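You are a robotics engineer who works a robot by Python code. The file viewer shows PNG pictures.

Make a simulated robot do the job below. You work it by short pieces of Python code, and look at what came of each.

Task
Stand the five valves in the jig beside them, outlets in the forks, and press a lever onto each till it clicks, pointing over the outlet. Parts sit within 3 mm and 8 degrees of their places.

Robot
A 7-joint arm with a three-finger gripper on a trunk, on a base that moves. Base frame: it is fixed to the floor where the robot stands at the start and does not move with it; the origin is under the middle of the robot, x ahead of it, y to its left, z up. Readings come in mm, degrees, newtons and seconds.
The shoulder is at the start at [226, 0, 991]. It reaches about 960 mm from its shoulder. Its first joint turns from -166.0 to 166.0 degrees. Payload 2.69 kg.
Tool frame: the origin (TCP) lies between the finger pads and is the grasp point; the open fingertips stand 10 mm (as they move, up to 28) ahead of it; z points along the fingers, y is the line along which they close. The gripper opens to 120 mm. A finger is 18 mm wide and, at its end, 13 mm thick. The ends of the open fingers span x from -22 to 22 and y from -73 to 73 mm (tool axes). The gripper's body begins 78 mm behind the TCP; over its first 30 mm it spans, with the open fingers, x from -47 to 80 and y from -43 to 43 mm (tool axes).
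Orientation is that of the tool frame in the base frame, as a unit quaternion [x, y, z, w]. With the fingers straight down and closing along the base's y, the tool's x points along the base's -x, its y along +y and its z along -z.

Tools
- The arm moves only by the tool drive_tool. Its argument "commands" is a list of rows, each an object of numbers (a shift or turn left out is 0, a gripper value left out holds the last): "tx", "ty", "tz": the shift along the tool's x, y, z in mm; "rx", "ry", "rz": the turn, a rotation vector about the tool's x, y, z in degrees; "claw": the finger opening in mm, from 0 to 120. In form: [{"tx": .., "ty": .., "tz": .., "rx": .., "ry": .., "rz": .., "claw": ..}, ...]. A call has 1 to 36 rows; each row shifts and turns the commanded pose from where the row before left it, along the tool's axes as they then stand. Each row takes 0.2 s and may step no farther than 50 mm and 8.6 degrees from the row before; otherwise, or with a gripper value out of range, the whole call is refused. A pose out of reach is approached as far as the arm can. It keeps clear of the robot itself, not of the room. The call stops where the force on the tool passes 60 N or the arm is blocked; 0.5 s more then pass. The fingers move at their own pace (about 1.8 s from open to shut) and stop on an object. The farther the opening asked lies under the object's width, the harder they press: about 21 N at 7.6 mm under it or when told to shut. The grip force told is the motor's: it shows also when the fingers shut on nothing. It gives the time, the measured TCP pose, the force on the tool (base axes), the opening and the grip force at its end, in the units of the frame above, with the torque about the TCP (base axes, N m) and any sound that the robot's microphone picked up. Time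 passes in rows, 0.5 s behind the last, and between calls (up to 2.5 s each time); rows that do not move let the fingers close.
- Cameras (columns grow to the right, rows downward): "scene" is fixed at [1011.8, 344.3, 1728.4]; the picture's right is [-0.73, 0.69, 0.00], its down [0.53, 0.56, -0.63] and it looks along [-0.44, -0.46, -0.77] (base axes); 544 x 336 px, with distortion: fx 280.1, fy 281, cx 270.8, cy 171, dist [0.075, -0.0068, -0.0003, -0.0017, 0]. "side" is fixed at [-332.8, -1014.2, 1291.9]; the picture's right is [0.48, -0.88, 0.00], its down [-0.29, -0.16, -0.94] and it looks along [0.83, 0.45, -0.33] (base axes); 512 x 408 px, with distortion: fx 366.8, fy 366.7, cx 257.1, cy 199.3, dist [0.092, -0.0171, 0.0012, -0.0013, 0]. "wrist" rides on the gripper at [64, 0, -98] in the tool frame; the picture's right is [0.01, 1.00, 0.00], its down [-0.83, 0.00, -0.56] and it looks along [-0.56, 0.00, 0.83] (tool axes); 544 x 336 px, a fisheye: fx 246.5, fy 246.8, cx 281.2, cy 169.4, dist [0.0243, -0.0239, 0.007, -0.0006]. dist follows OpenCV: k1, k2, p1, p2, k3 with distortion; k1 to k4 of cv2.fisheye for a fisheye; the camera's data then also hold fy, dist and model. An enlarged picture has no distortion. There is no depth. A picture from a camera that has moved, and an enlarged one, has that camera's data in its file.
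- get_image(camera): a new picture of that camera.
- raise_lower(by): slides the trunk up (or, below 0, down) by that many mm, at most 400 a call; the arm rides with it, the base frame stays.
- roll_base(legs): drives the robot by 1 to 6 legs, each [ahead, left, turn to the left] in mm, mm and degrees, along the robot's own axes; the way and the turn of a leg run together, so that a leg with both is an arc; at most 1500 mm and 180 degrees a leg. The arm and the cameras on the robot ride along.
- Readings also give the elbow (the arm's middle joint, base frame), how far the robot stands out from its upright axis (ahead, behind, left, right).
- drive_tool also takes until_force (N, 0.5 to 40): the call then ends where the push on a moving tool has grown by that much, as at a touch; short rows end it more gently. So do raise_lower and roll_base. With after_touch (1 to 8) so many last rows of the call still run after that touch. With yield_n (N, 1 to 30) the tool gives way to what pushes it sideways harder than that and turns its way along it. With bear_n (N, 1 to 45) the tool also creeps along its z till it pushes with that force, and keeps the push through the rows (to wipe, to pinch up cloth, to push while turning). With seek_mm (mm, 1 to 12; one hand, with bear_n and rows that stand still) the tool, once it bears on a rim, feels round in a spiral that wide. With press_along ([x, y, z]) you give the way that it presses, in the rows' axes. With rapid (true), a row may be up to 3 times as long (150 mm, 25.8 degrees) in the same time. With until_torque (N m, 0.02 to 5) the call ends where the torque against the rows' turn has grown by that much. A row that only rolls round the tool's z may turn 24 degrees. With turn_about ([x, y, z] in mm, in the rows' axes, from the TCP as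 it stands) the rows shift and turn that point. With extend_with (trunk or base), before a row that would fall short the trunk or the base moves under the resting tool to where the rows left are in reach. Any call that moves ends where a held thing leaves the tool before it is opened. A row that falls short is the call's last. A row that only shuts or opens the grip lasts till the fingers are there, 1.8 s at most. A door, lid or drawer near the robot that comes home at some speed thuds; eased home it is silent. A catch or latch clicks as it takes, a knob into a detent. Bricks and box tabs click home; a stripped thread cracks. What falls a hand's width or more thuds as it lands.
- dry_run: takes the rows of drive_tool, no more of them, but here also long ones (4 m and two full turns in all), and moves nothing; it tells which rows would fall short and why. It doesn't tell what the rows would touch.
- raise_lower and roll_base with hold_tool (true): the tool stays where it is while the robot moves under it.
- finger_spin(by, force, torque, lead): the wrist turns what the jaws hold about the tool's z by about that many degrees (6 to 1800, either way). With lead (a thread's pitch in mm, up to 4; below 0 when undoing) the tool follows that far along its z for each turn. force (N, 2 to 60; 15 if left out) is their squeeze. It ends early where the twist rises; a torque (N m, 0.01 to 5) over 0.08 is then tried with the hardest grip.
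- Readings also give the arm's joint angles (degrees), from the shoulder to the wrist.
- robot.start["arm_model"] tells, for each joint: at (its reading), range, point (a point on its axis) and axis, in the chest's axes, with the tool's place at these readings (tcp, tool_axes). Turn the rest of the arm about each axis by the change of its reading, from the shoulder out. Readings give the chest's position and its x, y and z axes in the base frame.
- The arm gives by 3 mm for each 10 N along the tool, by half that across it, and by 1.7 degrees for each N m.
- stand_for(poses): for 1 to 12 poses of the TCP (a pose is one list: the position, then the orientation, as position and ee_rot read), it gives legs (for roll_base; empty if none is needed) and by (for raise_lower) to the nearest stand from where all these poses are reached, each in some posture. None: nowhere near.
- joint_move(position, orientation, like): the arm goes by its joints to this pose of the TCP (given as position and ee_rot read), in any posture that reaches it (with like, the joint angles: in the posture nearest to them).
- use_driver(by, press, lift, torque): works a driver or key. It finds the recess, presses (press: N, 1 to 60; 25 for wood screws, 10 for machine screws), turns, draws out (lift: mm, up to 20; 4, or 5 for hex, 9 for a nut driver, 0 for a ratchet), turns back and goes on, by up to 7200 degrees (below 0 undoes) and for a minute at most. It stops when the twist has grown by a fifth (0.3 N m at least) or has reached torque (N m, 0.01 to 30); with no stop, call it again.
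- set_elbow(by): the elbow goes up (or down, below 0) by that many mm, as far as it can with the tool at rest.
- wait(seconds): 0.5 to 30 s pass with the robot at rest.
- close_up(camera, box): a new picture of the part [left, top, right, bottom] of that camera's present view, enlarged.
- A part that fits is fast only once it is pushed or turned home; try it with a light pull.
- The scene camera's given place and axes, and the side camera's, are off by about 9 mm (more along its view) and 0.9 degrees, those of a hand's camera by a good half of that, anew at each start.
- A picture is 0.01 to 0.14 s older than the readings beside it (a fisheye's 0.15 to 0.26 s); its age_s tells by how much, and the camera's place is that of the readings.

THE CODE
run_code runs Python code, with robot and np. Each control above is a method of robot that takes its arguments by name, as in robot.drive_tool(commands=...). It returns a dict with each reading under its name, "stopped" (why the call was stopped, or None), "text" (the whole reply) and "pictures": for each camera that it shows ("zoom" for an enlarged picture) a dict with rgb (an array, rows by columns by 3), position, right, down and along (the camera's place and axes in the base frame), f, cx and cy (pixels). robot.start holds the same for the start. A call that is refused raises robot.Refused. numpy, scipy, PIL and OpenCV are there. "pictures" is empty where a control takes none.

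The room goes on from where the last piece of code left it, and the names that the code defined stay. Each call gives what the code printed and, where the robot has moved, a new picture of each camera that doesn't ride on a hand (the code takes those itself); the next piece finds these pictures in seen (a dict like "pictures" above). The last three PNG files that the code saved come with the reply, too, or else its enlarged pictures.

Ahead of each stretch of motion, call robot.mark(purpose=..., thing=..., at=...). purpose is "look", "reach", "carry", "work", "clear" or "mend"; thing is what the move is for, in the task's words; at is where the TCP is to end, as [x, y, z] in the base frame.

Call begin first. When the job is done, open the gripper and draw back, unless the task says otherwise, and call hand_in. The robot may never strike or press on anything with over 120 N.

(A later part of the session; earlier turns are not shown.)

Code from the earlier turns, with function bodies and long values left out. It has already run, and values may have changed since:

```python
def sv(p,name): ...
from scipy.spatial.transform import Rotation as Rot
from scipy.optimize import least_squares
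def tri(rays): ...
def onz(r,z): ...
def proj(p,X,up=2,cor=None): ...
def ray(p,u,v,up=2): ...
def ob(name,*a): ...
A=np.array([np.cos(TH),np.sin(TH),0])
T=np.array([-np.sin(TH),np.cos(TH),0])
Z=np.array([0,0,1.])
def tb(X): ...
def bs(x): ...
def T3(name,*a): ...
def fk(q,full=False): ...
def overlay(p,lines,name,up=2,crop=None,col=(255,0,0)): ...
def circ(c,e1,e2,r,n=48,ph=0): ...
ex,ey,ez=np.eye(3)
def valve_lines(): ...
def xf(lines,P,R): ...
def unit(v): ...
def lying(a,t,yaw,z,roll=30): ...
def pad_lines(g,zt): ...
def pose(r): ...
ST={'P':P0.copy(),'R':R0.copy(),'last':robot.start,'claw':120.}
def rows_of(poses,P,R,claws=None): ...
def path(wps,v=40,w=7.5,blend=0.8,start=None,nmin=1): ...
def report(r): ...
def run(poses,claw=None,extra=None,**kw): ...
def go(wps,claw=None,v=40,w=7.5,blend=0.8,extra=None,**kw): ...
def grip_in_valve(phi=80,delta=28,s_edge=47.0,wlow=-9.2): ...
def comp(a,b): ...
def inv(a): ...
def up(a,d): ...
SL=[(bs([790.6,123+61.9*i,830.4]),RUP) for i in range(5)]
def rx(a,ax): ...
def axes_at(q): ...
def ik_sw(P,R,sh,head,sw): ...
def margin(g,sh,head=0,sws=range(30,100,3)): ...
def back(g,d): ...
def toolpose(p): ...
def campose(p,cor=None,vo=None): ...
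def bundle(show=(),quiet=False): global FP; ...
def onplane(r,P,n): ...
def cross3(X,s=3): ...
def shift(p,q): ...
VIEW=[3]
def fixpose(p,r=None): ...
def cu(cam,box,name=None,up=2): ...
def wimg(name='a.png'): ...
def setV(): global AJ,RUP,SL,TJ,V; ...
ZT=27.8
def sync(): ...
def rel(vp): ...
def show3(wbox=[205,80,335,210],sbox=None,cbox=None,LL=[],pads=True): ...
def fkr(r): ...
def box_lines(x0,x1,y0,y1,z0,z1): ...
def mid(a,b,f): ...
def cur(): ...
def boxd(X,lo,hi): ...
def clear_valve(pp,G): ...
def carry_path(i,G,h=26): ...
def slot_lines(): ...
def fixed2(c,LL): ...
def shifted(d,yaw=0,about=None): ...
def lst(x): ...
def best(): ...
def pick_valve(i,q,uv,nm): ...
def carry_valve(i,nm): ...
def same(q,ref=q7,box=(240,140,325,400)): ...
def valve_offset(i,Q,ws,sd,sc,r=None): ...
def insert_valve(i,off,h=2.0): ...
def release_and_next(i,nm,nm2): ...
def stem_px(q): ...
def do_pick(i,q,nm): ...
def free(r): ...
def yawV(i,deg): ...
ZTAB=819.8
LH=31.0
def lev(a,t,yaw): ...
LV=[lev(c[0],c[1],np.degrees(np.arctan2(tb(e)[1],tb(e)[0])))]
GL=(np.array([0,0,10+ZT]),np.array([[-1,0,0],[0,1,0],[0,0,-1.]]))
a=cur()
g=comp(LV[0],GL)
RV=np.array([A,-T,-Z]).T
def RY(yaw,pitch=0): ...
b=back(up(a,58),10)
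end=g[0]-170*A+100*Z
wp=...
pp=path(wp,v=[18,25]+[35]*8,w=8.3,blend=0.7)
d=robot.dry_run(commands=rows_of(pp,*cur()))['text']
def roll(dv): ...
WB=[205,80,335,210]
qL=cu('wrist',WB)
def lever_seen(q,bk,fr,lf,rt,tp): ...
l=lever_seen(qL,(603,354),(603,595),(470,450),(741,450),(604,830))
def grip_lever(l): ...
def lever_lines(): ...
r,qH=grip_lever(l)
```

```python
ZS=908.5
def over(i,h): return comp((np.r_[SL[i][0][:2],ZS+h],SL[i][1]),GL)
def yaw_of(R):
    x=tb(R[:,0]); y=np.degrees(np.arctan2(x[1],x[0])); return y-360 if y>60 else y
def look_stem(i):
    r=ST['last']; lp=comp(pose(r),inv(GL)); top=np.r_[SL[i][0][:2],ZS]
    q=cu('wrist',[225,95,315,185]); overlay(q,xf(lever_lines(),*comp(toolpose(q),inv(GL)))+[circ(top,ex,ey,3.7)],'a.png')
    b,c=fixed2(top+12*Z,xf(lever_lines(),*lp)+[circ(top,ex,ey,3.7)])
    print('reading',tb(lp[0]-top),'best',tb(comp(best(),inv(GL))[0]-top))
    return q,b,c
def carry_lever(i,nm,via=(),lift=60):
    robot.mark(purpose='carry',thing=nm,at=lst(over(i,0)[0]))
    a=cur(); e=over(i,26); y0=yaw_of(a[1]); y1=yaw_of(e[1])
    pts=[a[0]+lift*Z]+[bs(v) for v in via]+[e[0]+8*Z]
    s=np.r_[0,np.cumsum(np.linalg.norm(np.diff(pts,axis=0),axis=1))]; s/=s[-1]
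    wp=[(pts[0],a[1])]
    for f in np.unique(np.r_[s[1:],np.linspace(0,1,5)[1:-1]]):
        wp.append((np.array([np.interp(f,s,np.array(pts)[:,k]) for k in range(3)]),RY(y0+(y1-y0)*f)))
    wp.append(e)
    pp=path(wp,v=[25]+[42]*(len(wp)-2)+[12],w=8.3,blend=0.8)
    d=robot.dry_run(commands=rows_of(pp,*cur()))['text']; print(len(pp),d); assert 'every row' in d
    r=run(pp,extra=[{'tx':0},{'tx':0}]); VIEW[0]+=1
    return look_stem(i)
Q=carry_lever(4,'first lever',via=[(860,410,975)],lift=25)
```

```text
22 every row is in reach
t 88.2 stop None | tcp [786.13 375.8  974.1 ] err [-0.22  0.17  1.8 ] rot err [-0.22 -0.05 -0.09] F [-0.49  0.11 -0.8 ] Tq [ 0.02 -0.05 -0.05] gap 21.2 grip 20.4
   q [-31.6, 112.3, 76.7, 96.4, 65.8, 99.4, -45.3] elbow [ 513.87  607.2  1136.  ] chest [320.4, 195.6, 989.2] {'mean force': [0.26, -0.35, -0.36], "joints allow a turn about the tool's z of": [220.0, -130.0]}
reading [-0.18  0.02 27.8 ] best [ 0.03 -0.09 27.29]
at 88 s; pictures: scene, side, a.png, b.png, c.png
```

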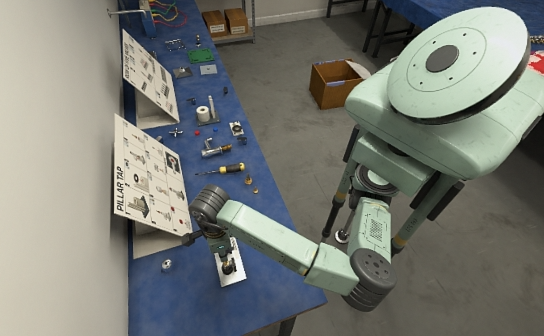

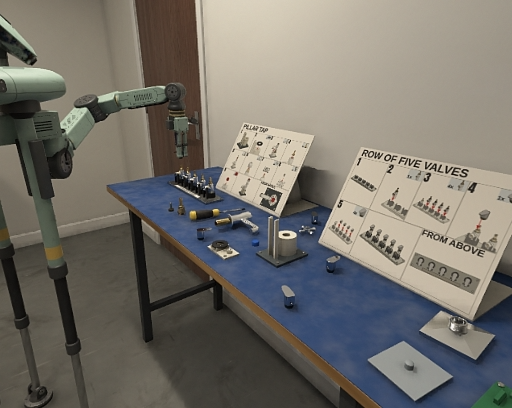

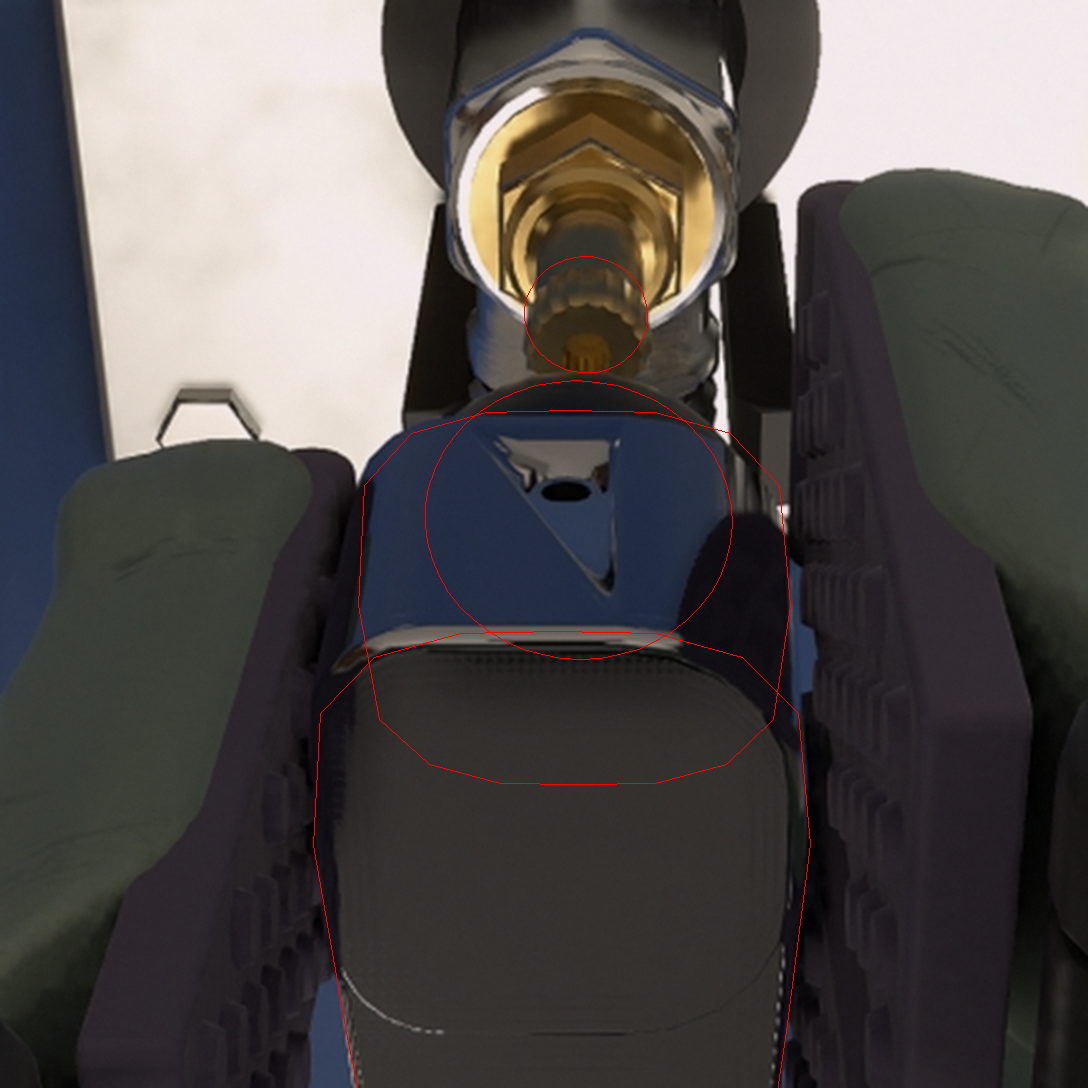

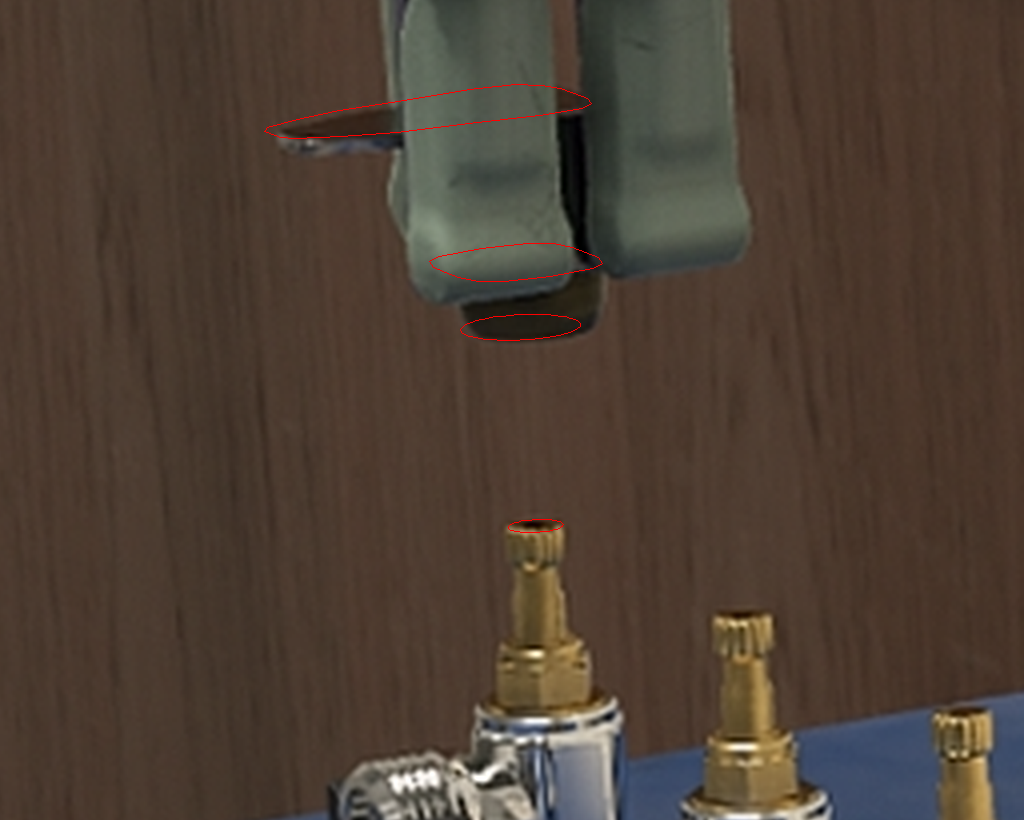

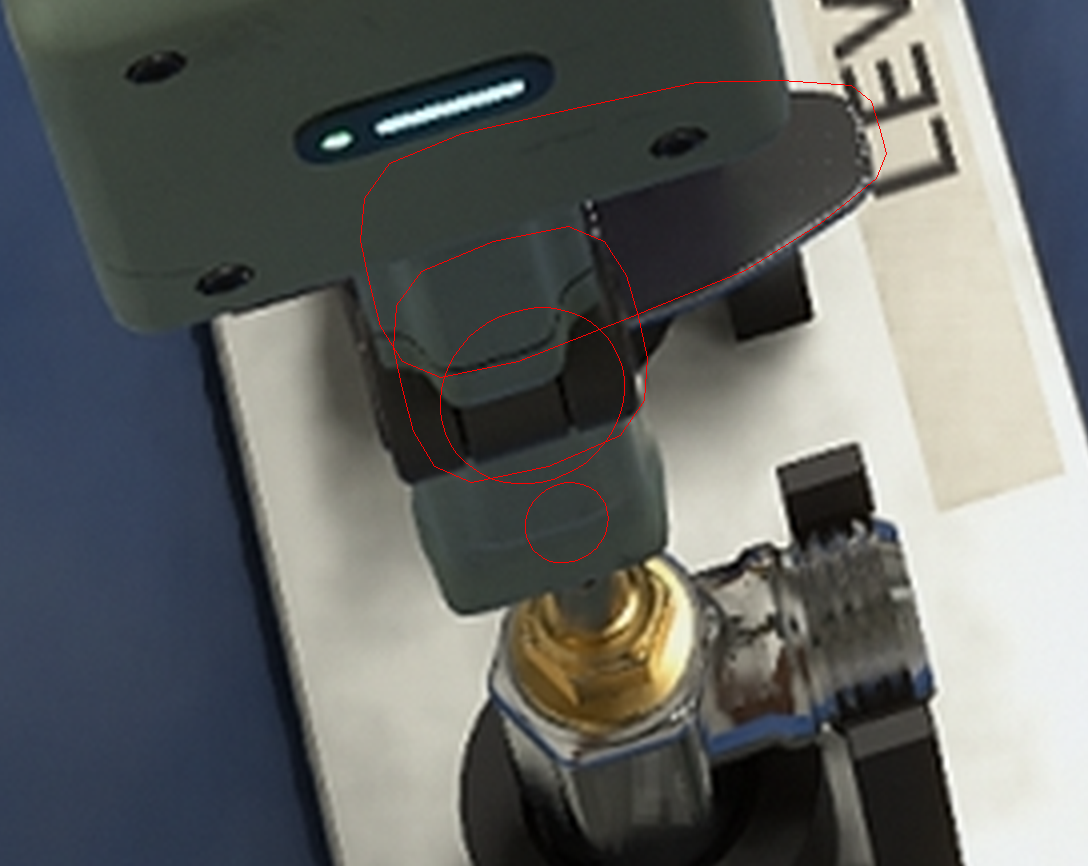

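```python
def lever_offset(i,Q,ws,dsd=None,dsc=None,inh=(0,0)):
    lp=comp(pose(ST['last']),inv(GL)); top=np.r_[SL[i][0][:2],ZS]; X=lp[0]; ih=bs([inh[0],inh[1],0])
    def res(d):
        o=list((proj(Q[0],top-d)-ws)/4)
        if dsd is not None: o+=list((proj(Q[1],X+d+ih,4)-proj(Q[1],X,4)-dsd)/3)
        if dsc is not None: o+=list((proj(Q[2],X+d+ih,4)-proj(Q[2],X,4)-dsc)/7)
        return np.r_[o,d/1.5]
    s=least_squares(res,np.zeros(3)); off=tb(X+s.x+ih-top); print('offset',off,'res',s.fun); return off
off=lever_offset(4,Q,[587,353],[12.5,5],[-17,7])
robot.mark(purpose='work',thing='first lever',at=lst(over(4,-17)[0]))
ST['P']=over(4,0)[0]+bs(off)
def down_to(i,hs,**kw):
    R=ST['R']; return run([(over(i,h)[0],R) for h in hs],**kw)
r=down_to(4,[22,17,12,7,3,0,-3,-6,-9,-12,-15,-18,-21],until_force=6); VIEW[0]+=1
def hnow(i): print('lever offset',tb(comp(best(),inv(GL))[0]-np.r_[SL[i][0][:2],ZS]))
hnow(4); Q=look_stem(4)
```

```text
offset [ 1.68  0.02 26.83] res [-0.13 -0.53  0.16  0.04 -0.37  0.58  1.13 -0.51 -0.64]
t 91.1 stop stopped in row 12: the force on the tool changed by as much as was asked; the commanded pose now lies on the row's line, as far along as the tool got | tcp [784.65 374.46 938.2 ] err [-1.69 -1.17 12.9 ] rot err [-0.4  -0.32  0.02] F [0.  0.  1.3] Tq [ 0.03 -0.03  0.  ] gap 21.2 grip 20.9
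   q [-32.4, 110.0, 79.3, 100.0, 68.2, 96.2, -46.5] elbow [ 516.    609.27 1119.6 ] chest [320.5, 195.6, 989.1] {"joints allow a turn about the tool's z of": [220.0, -130.0], 'stopped in row 12': "the force on the tool changed by as much as was asked; the commanded pose now lies on the row's line, as far along as the tool got"}
time_s: 91.1
position: [869.3, 14.6, 938.2]
ee_rot: [0.977, -0.212, 0.002, 0.004]
ft_force: [0.0, 0.0, 1.3]
ft_torque: [0.02, -0.04, 0.0]
finger_gap: 21.2
grip_force: 20.9
joint angles: [-32.4, 110.0, 79.3, 100.0, 68.2, 96.2, -46.5]
elbow: [722.5, 339.8, 1119.6]
joints allow a turn about the tool's z of: [220.0, -130.0]
trunk travel left (down, up): [-567.0, 46.0]
robot x, y, heading: [197.8, 194.8, -0.4]
stands out: [761.0, 306.0, 306.0, 306.0]
chest position: [320.5, 195.6, 989.1]
chest axes: [[1.0, -0.0071, 0.0], [0.0071, 1.0, 0.0], [0.0, 0.0, 1.0]]
stopped in row 12: the force on the tool changed by as much as was asked; the commanded pose now lies on the row's line, as far along as the tool got
lever offset [-1.5  -0.67 -8.97]
reading [-1.48 -1.43 -8.1 ] best [-1.5  -0.67 -8.97]
at 91 s; pictures: scene, side, a.png, b.png, c.png
```

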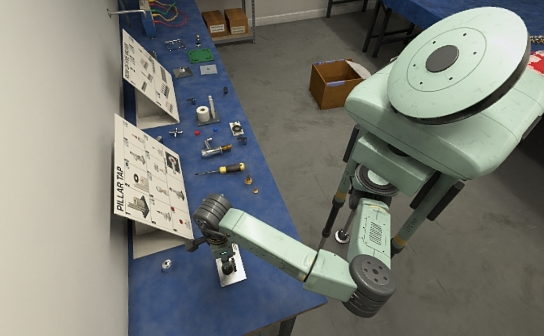

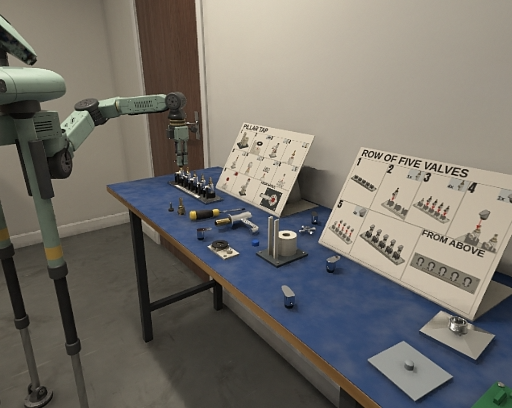

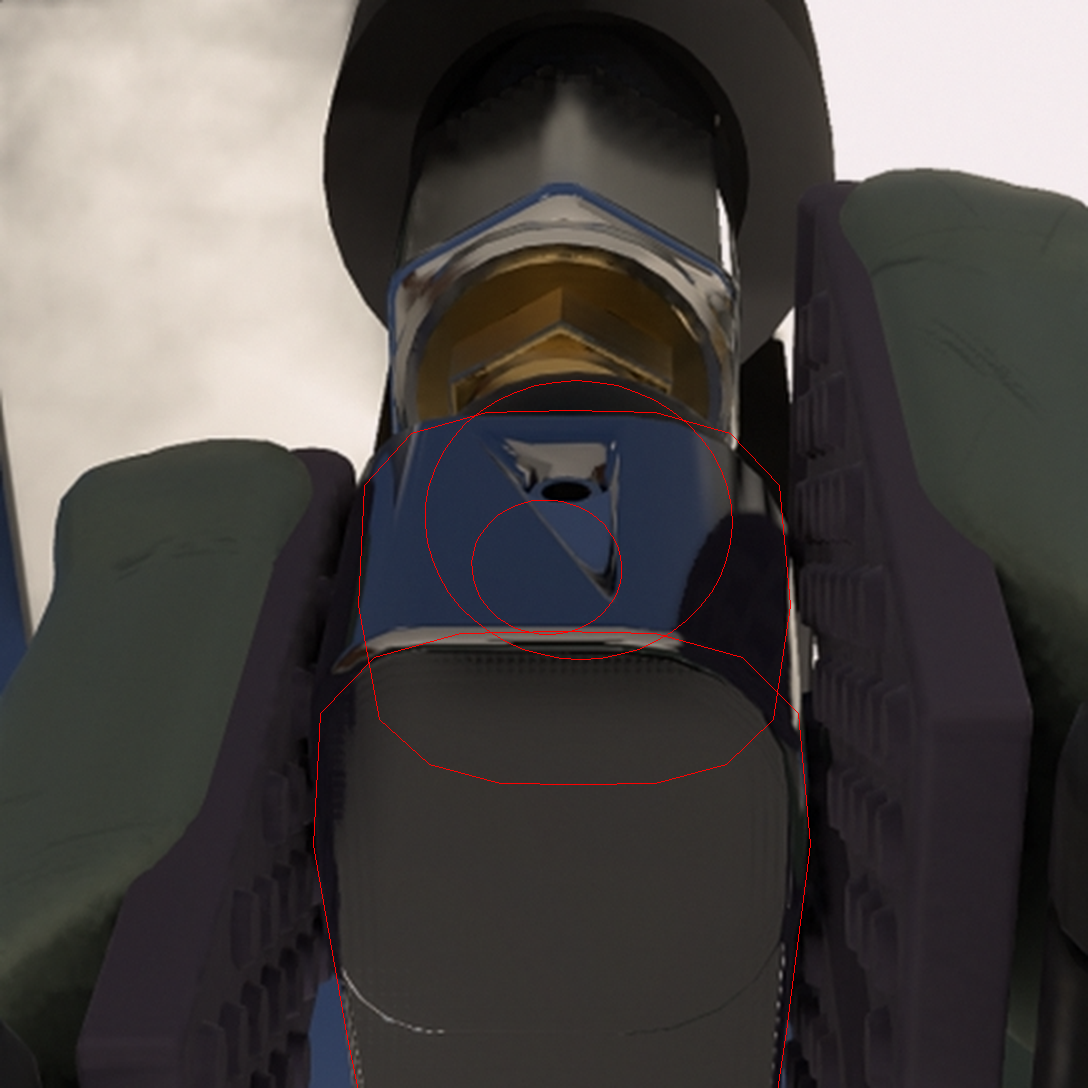

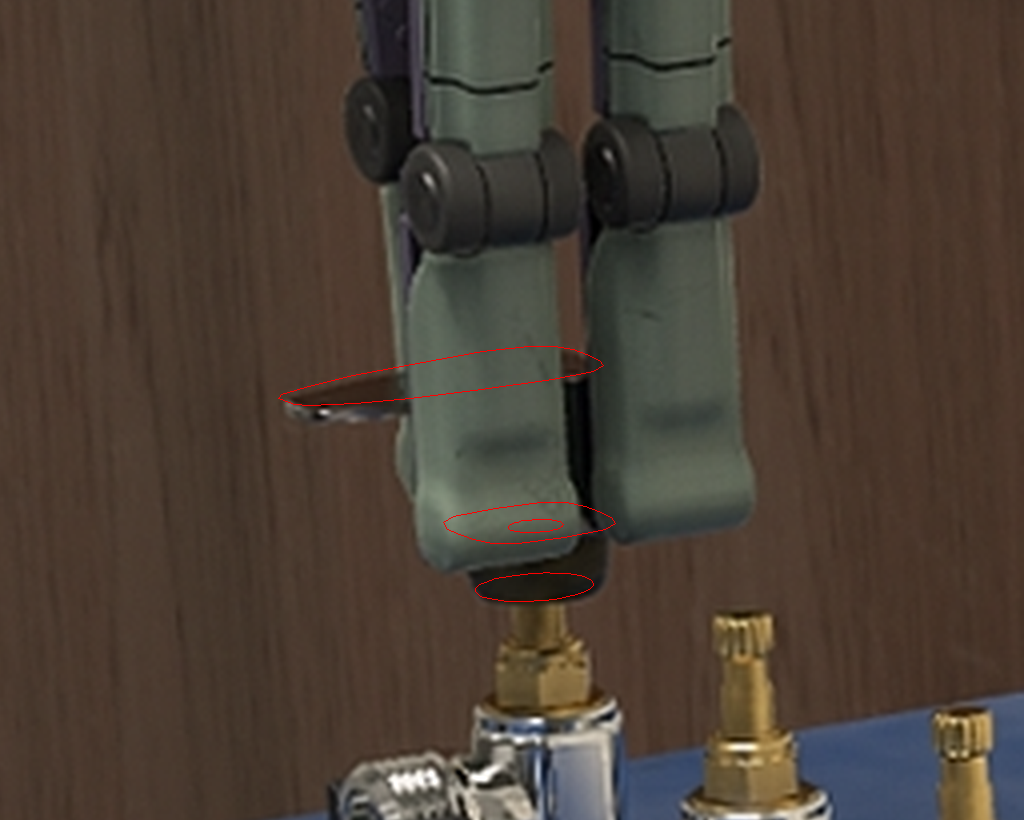

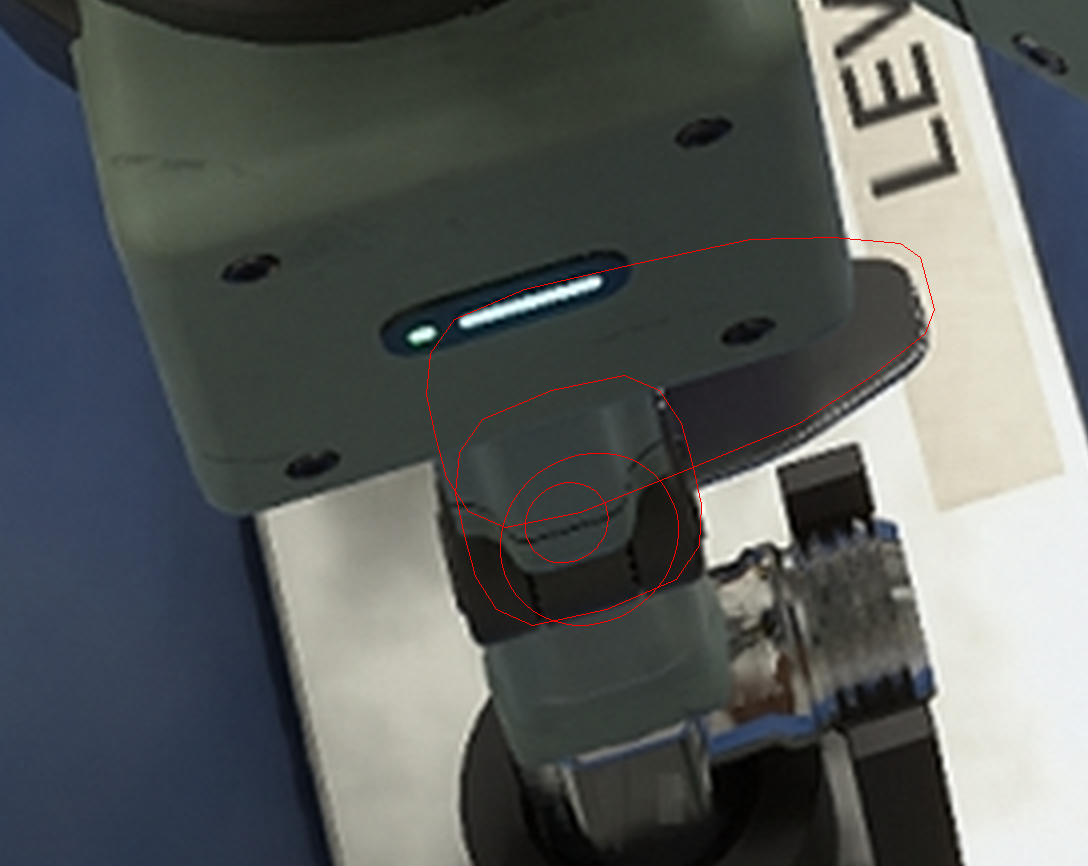

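```python
ST['P']=over(4,-9)[0]; ST['R']=over(4,0)[1]
r=down_to(4,[-11,-13,-15,-17,-19,-21,-23],until_force=30); VIEW[0]+=1
if not r['stopped']: print(r['text'])
hnow(4); Q=look_stem(4)
```

```text
t 92.8 stop None | tcp [784.9  375.35 929.9 ] err [-1.44 -0.28  6.6 ] rot err [-0.26 -0.41 -0.09] F [-0.74  0.65 15.6 ] Tq [ 0.07  0.03 -0.01] gap 20.6 grip 20.4
   q [-32.6, 109.5, 79.8, 100.8, 69.0, 95.3, -46.9] elbow [ 513.26  616.48 1114.3 ] chest [319.7, 195.9, 989.3] {"joints allow a turn about the tool's z of": [220.0, -130.0]}
time_s: 92.8
position: [869.9, 15.3, 929.9]
ee_rot: [0.977, -0.213, 0.003, 0.003]
ft_force: [-0.4, 0.9, 15.6]
ft_torque: [0.08, 0.0, -0.01]
finger_gap: 20.6
grip_force: 20.4
joint angles: [-32.6, 109.5, 79.8, 100.8, 69.0, 95.3, -46.9]
elbow: [723.0, 347.5, 1114.3]
joints allow a turn about the tool's z of: [220.0, -130.0]
trunk travel left (down, up): [-567.0, 46.0]
robot x, y, heading: [197.8, 194.8, -0.4]
stands out: [760.0, 306.0, 306.0, 306.0]
chest position: [319.7, 195.9, 989.3]
chest axes: [[1.0, -0.007, 0.0011], [0.007, 1.0, -0.0004], [-0.0011, 0.0004, 1.0]]
lever offset [ -1.3   -0.24 -16.41]
reading [ -1.17  -0.46 -16.4 ] best [ -1.3   -0.24 -16.41]
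at 93 s; pictures: scene, side, a.png, b.png, c.png
```

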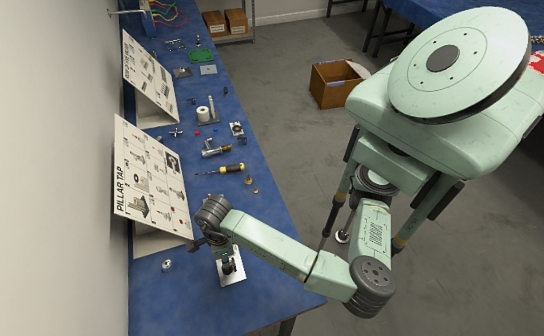

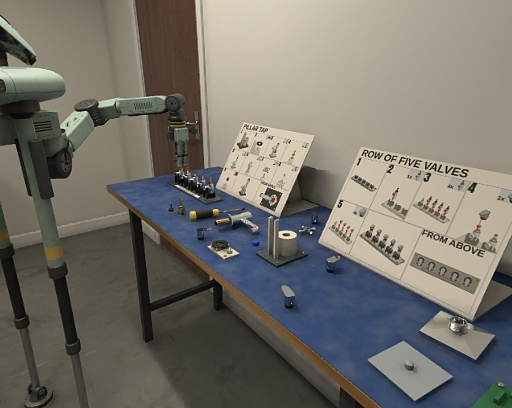

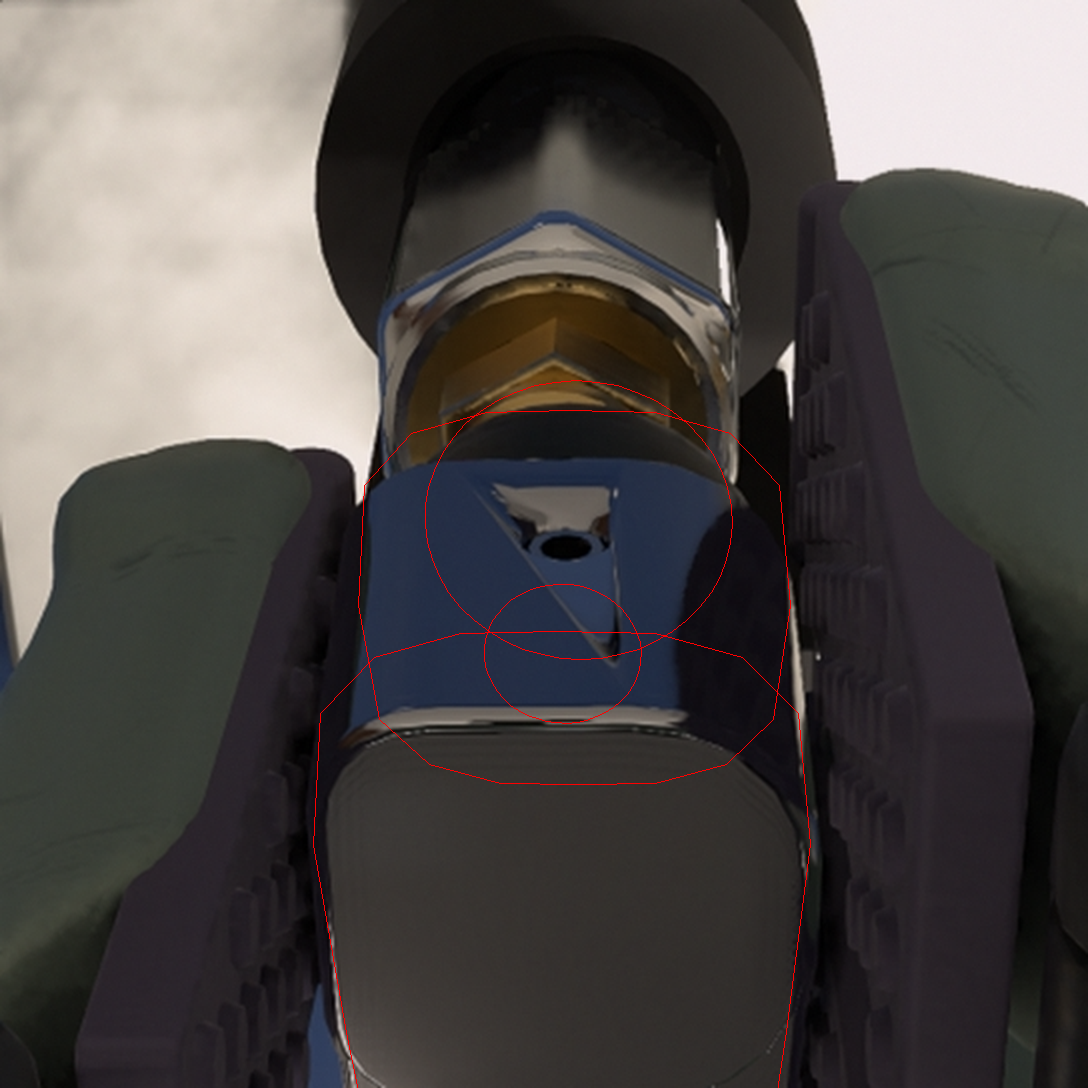

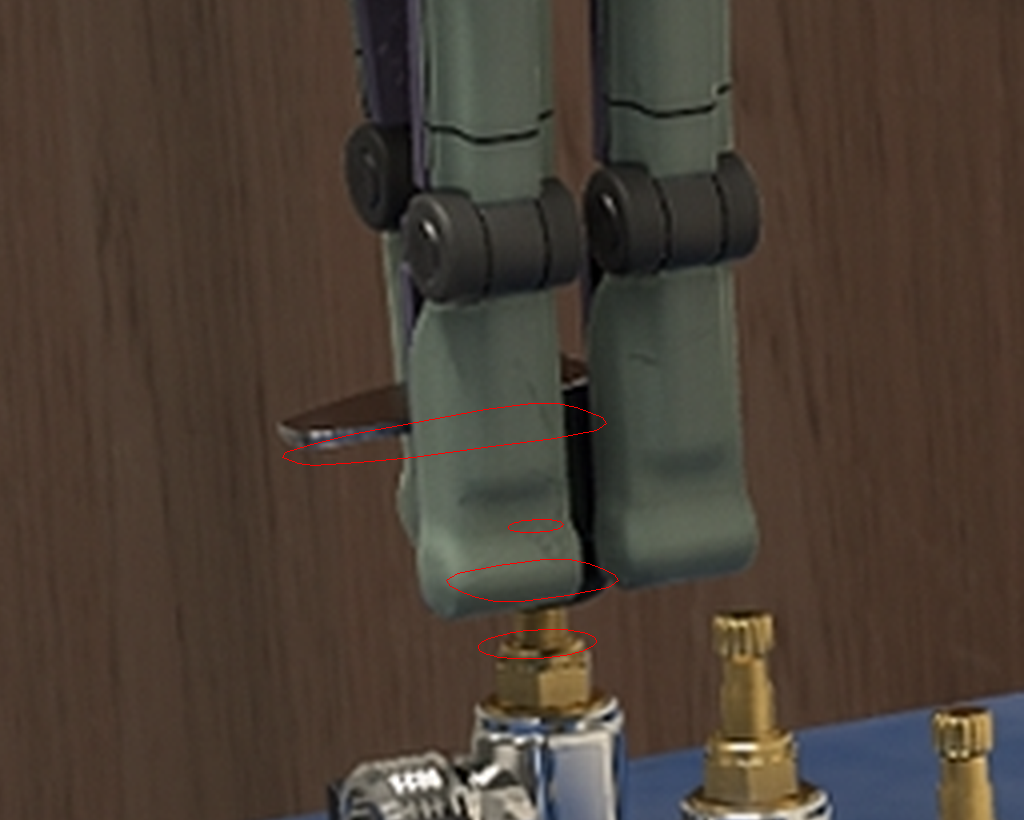

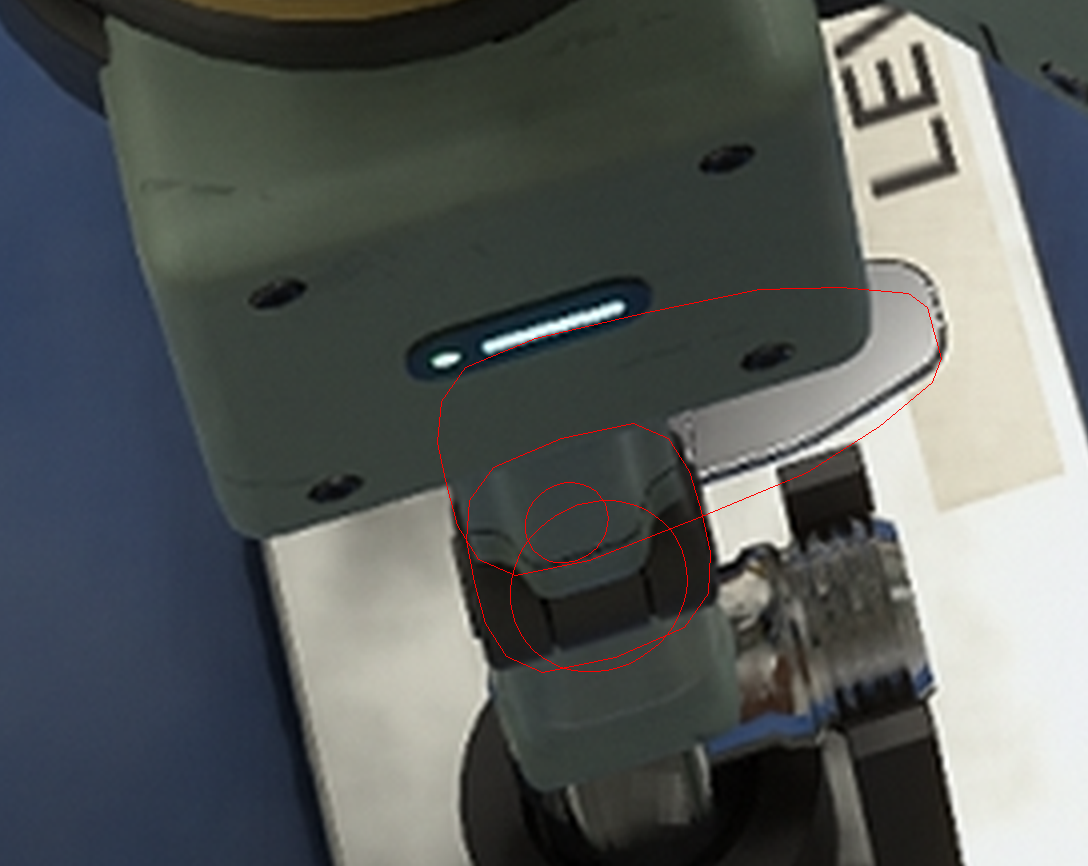

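```python
def hp(i,h): return (over(i,h)[0],ST['R'])
# h is the height the lever would have in the first grip; the fingertips touch the top of a lever at -9 when h = 12
r=run([hp(4,-17),hp(4,-15),hp(4,-8),hp(4,3),hp(4,12),hp(4,17)],claw=[28]*6,extra=[{'claw':0}]); VIEW[0]+=1
def look_press(i,hl=-9):
    top=np.r_[SL[i][0][:2],ZS]; LL=xf(lever_lines(),top+hl*Z,SL[i][1])
    q=cu('wrist',[205,75,335,205]); overlay(q,LL,'a.png'); return (q,)+fixed2(top+12*Z,LL)
Q=look_press(4)
```

```text
t 95.7 stop None | tcp [786.04 375.76 962.6 ] err [-0.31  0.12 -0.7 ] rot err [-0.11 -0.02  0.02] F [-1.08 -0.05  0.7 ] Tq [-0.04  0.    0.01] gap 0.0 grip 17.0
   q [-31.9, 111.9, 77.7, 97.7, 66.3, 98.3, -45.9] elbow [ 516.13  606.58 1131.  ] chest [320.5, 195.6, 989.1] {"joints allow a turn about the tool's z of": [220.0, -130.0]}
at 96 s; pictures: scene, side, a.png, b.png, c.png
```

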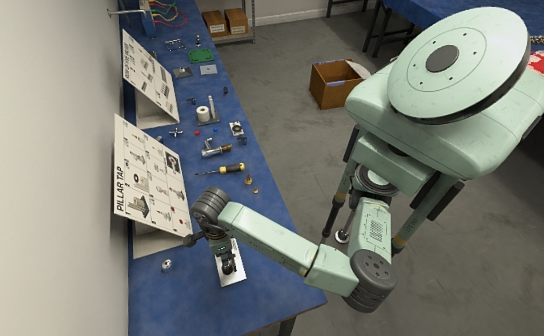

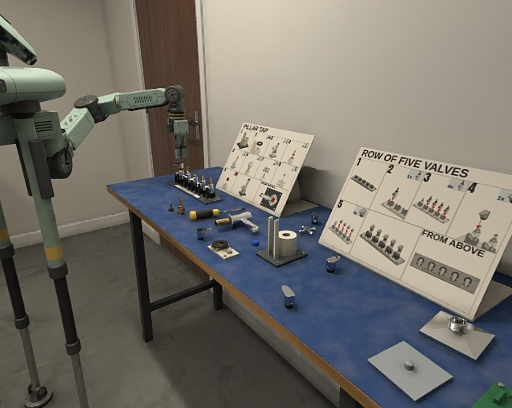

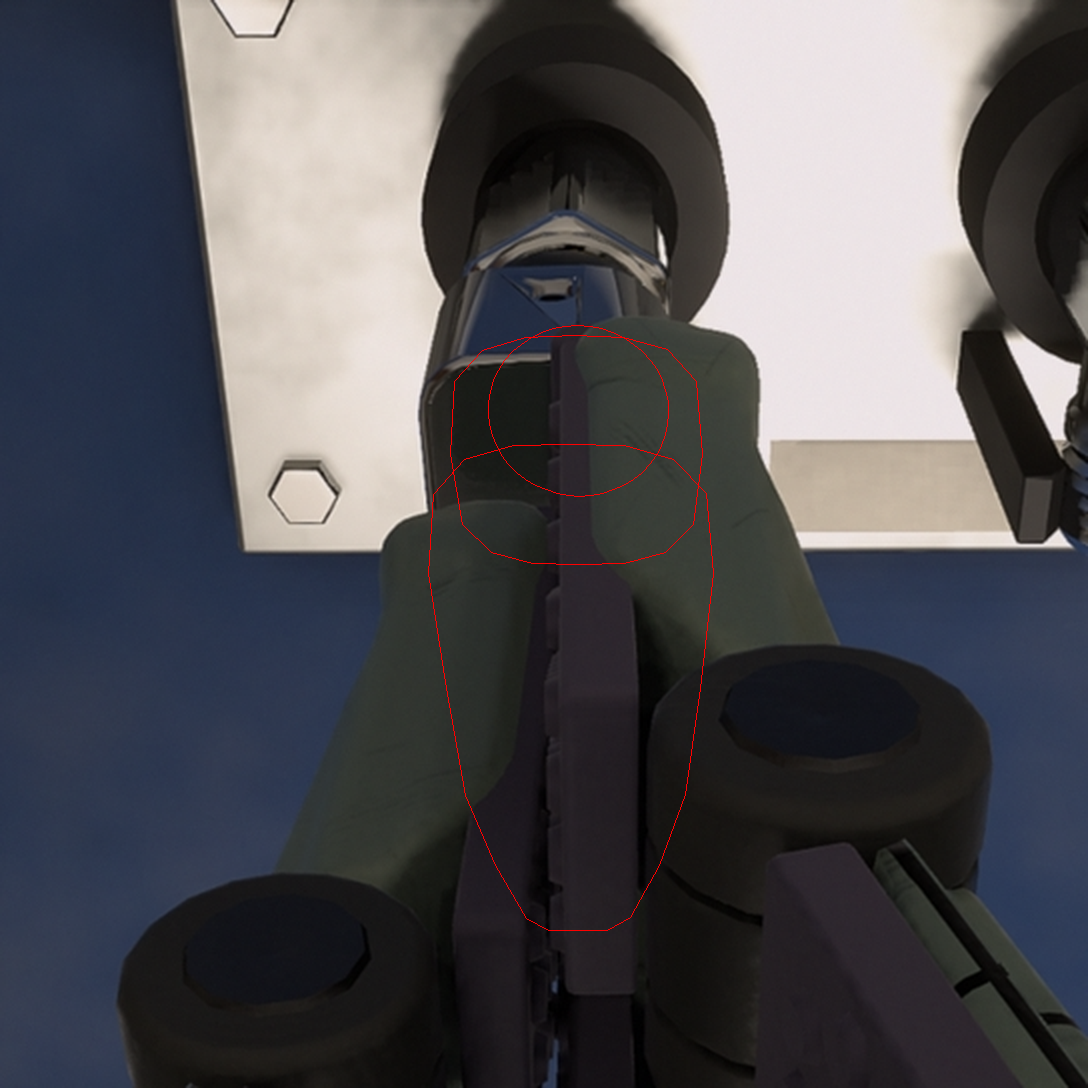

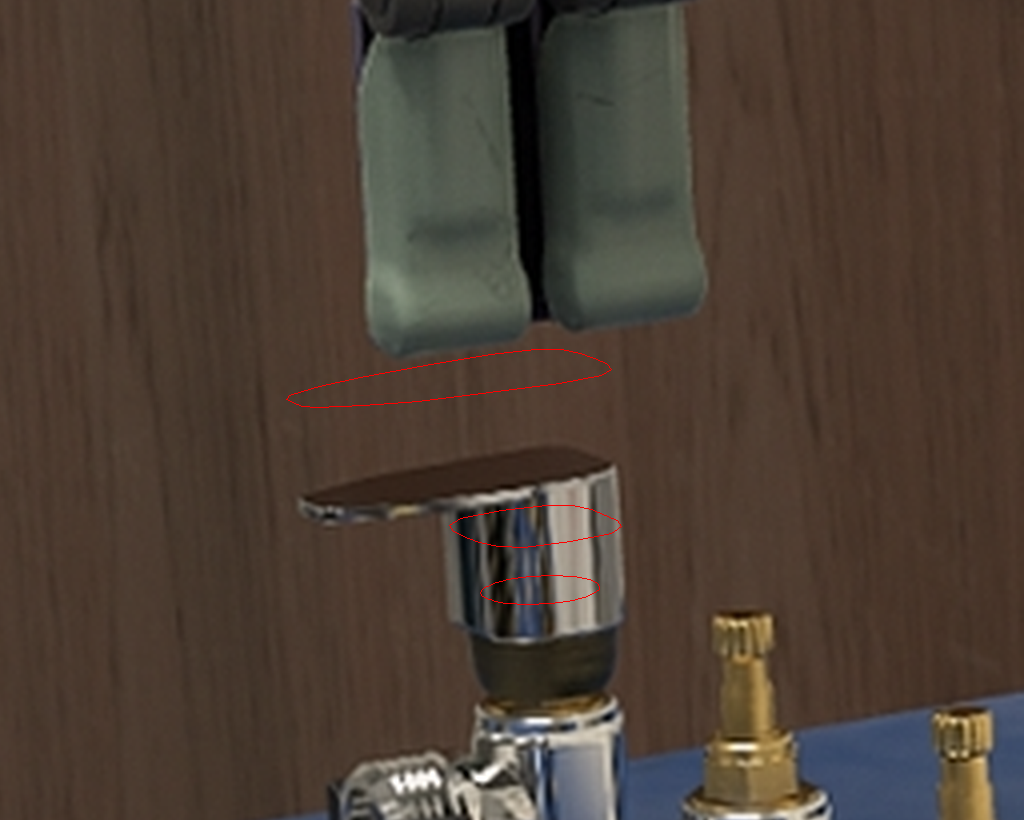

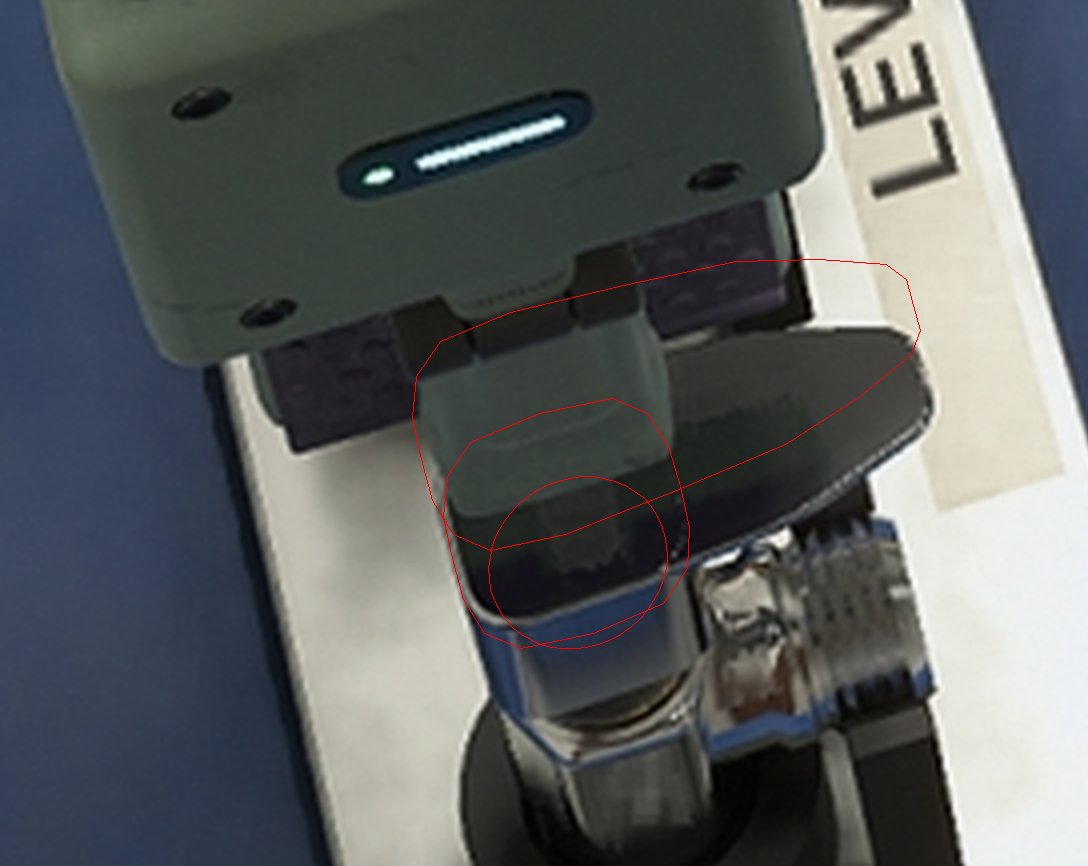

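```python
r=down_to(4,[12,7,3,0,-2,-4,-6,-8,-10,-12,-14],until_force=30); VIEW[0]+=1
if not r['stopped']: print(r['text'])
hnow(4); Q=look_press(4,-23)
```

```text
t 98.3 stop None | tcp [784.31 373.76 941.3 ] err [-2.03 -1.87  9.  ] rot err [-0.06 -0.25 -0.09] F [-1.85  0.92 24.2 ] Tq [0.07 0.2  0.03] gap 0.0 grip 15.1
   q [-32.2, 110.5, 79.3, 99.7, 67.9, 96.3, -46.5] elbow [ 515.73  609.15 1119.8 ] chest [319.2, 195.5, 990.6] {"joints allow a turn about the tool's z of": [220.0, -130.0], 'heard': 'snap'}
time_s: 98.3
position: [868.7, 14.1, 941.3]
ee_rot: [0.977, -0.213, 0.002, 0.001]
ft_force: [-1.3, 1.6, 24.2]
ft_torque: [0.15, 0.15, 0.03]
finger_gap: 0.0
grip_force: 15.1
joint angles: [-32.2, 110.5, 79.3, 99.7, 67.9, 96.3, -46.5]
elbow: [722.2, 339.8, 1119.8]
joints allow a turn about the tool's z of: [220.0, -130.0]
trunk travel left (down, up): [-567.0, 46.0]
robot x, y, heading: [197.8, 194.8, -0.4]
stands out: [760.0, 306.0, 306.0, 306.0]
chest position: [319.2, 195.5, 990.6]
chest axes: [[1.0, -0.0071, 0.0018], [0.0071, 1.0, -0.0005], [-0.0018, 0.0005, 1.0]]
heard: snap
lever offset [-1.93 -1.6  -4.54]
at 98 s; pictures: scene, side, a.png, b.png, c.png
```

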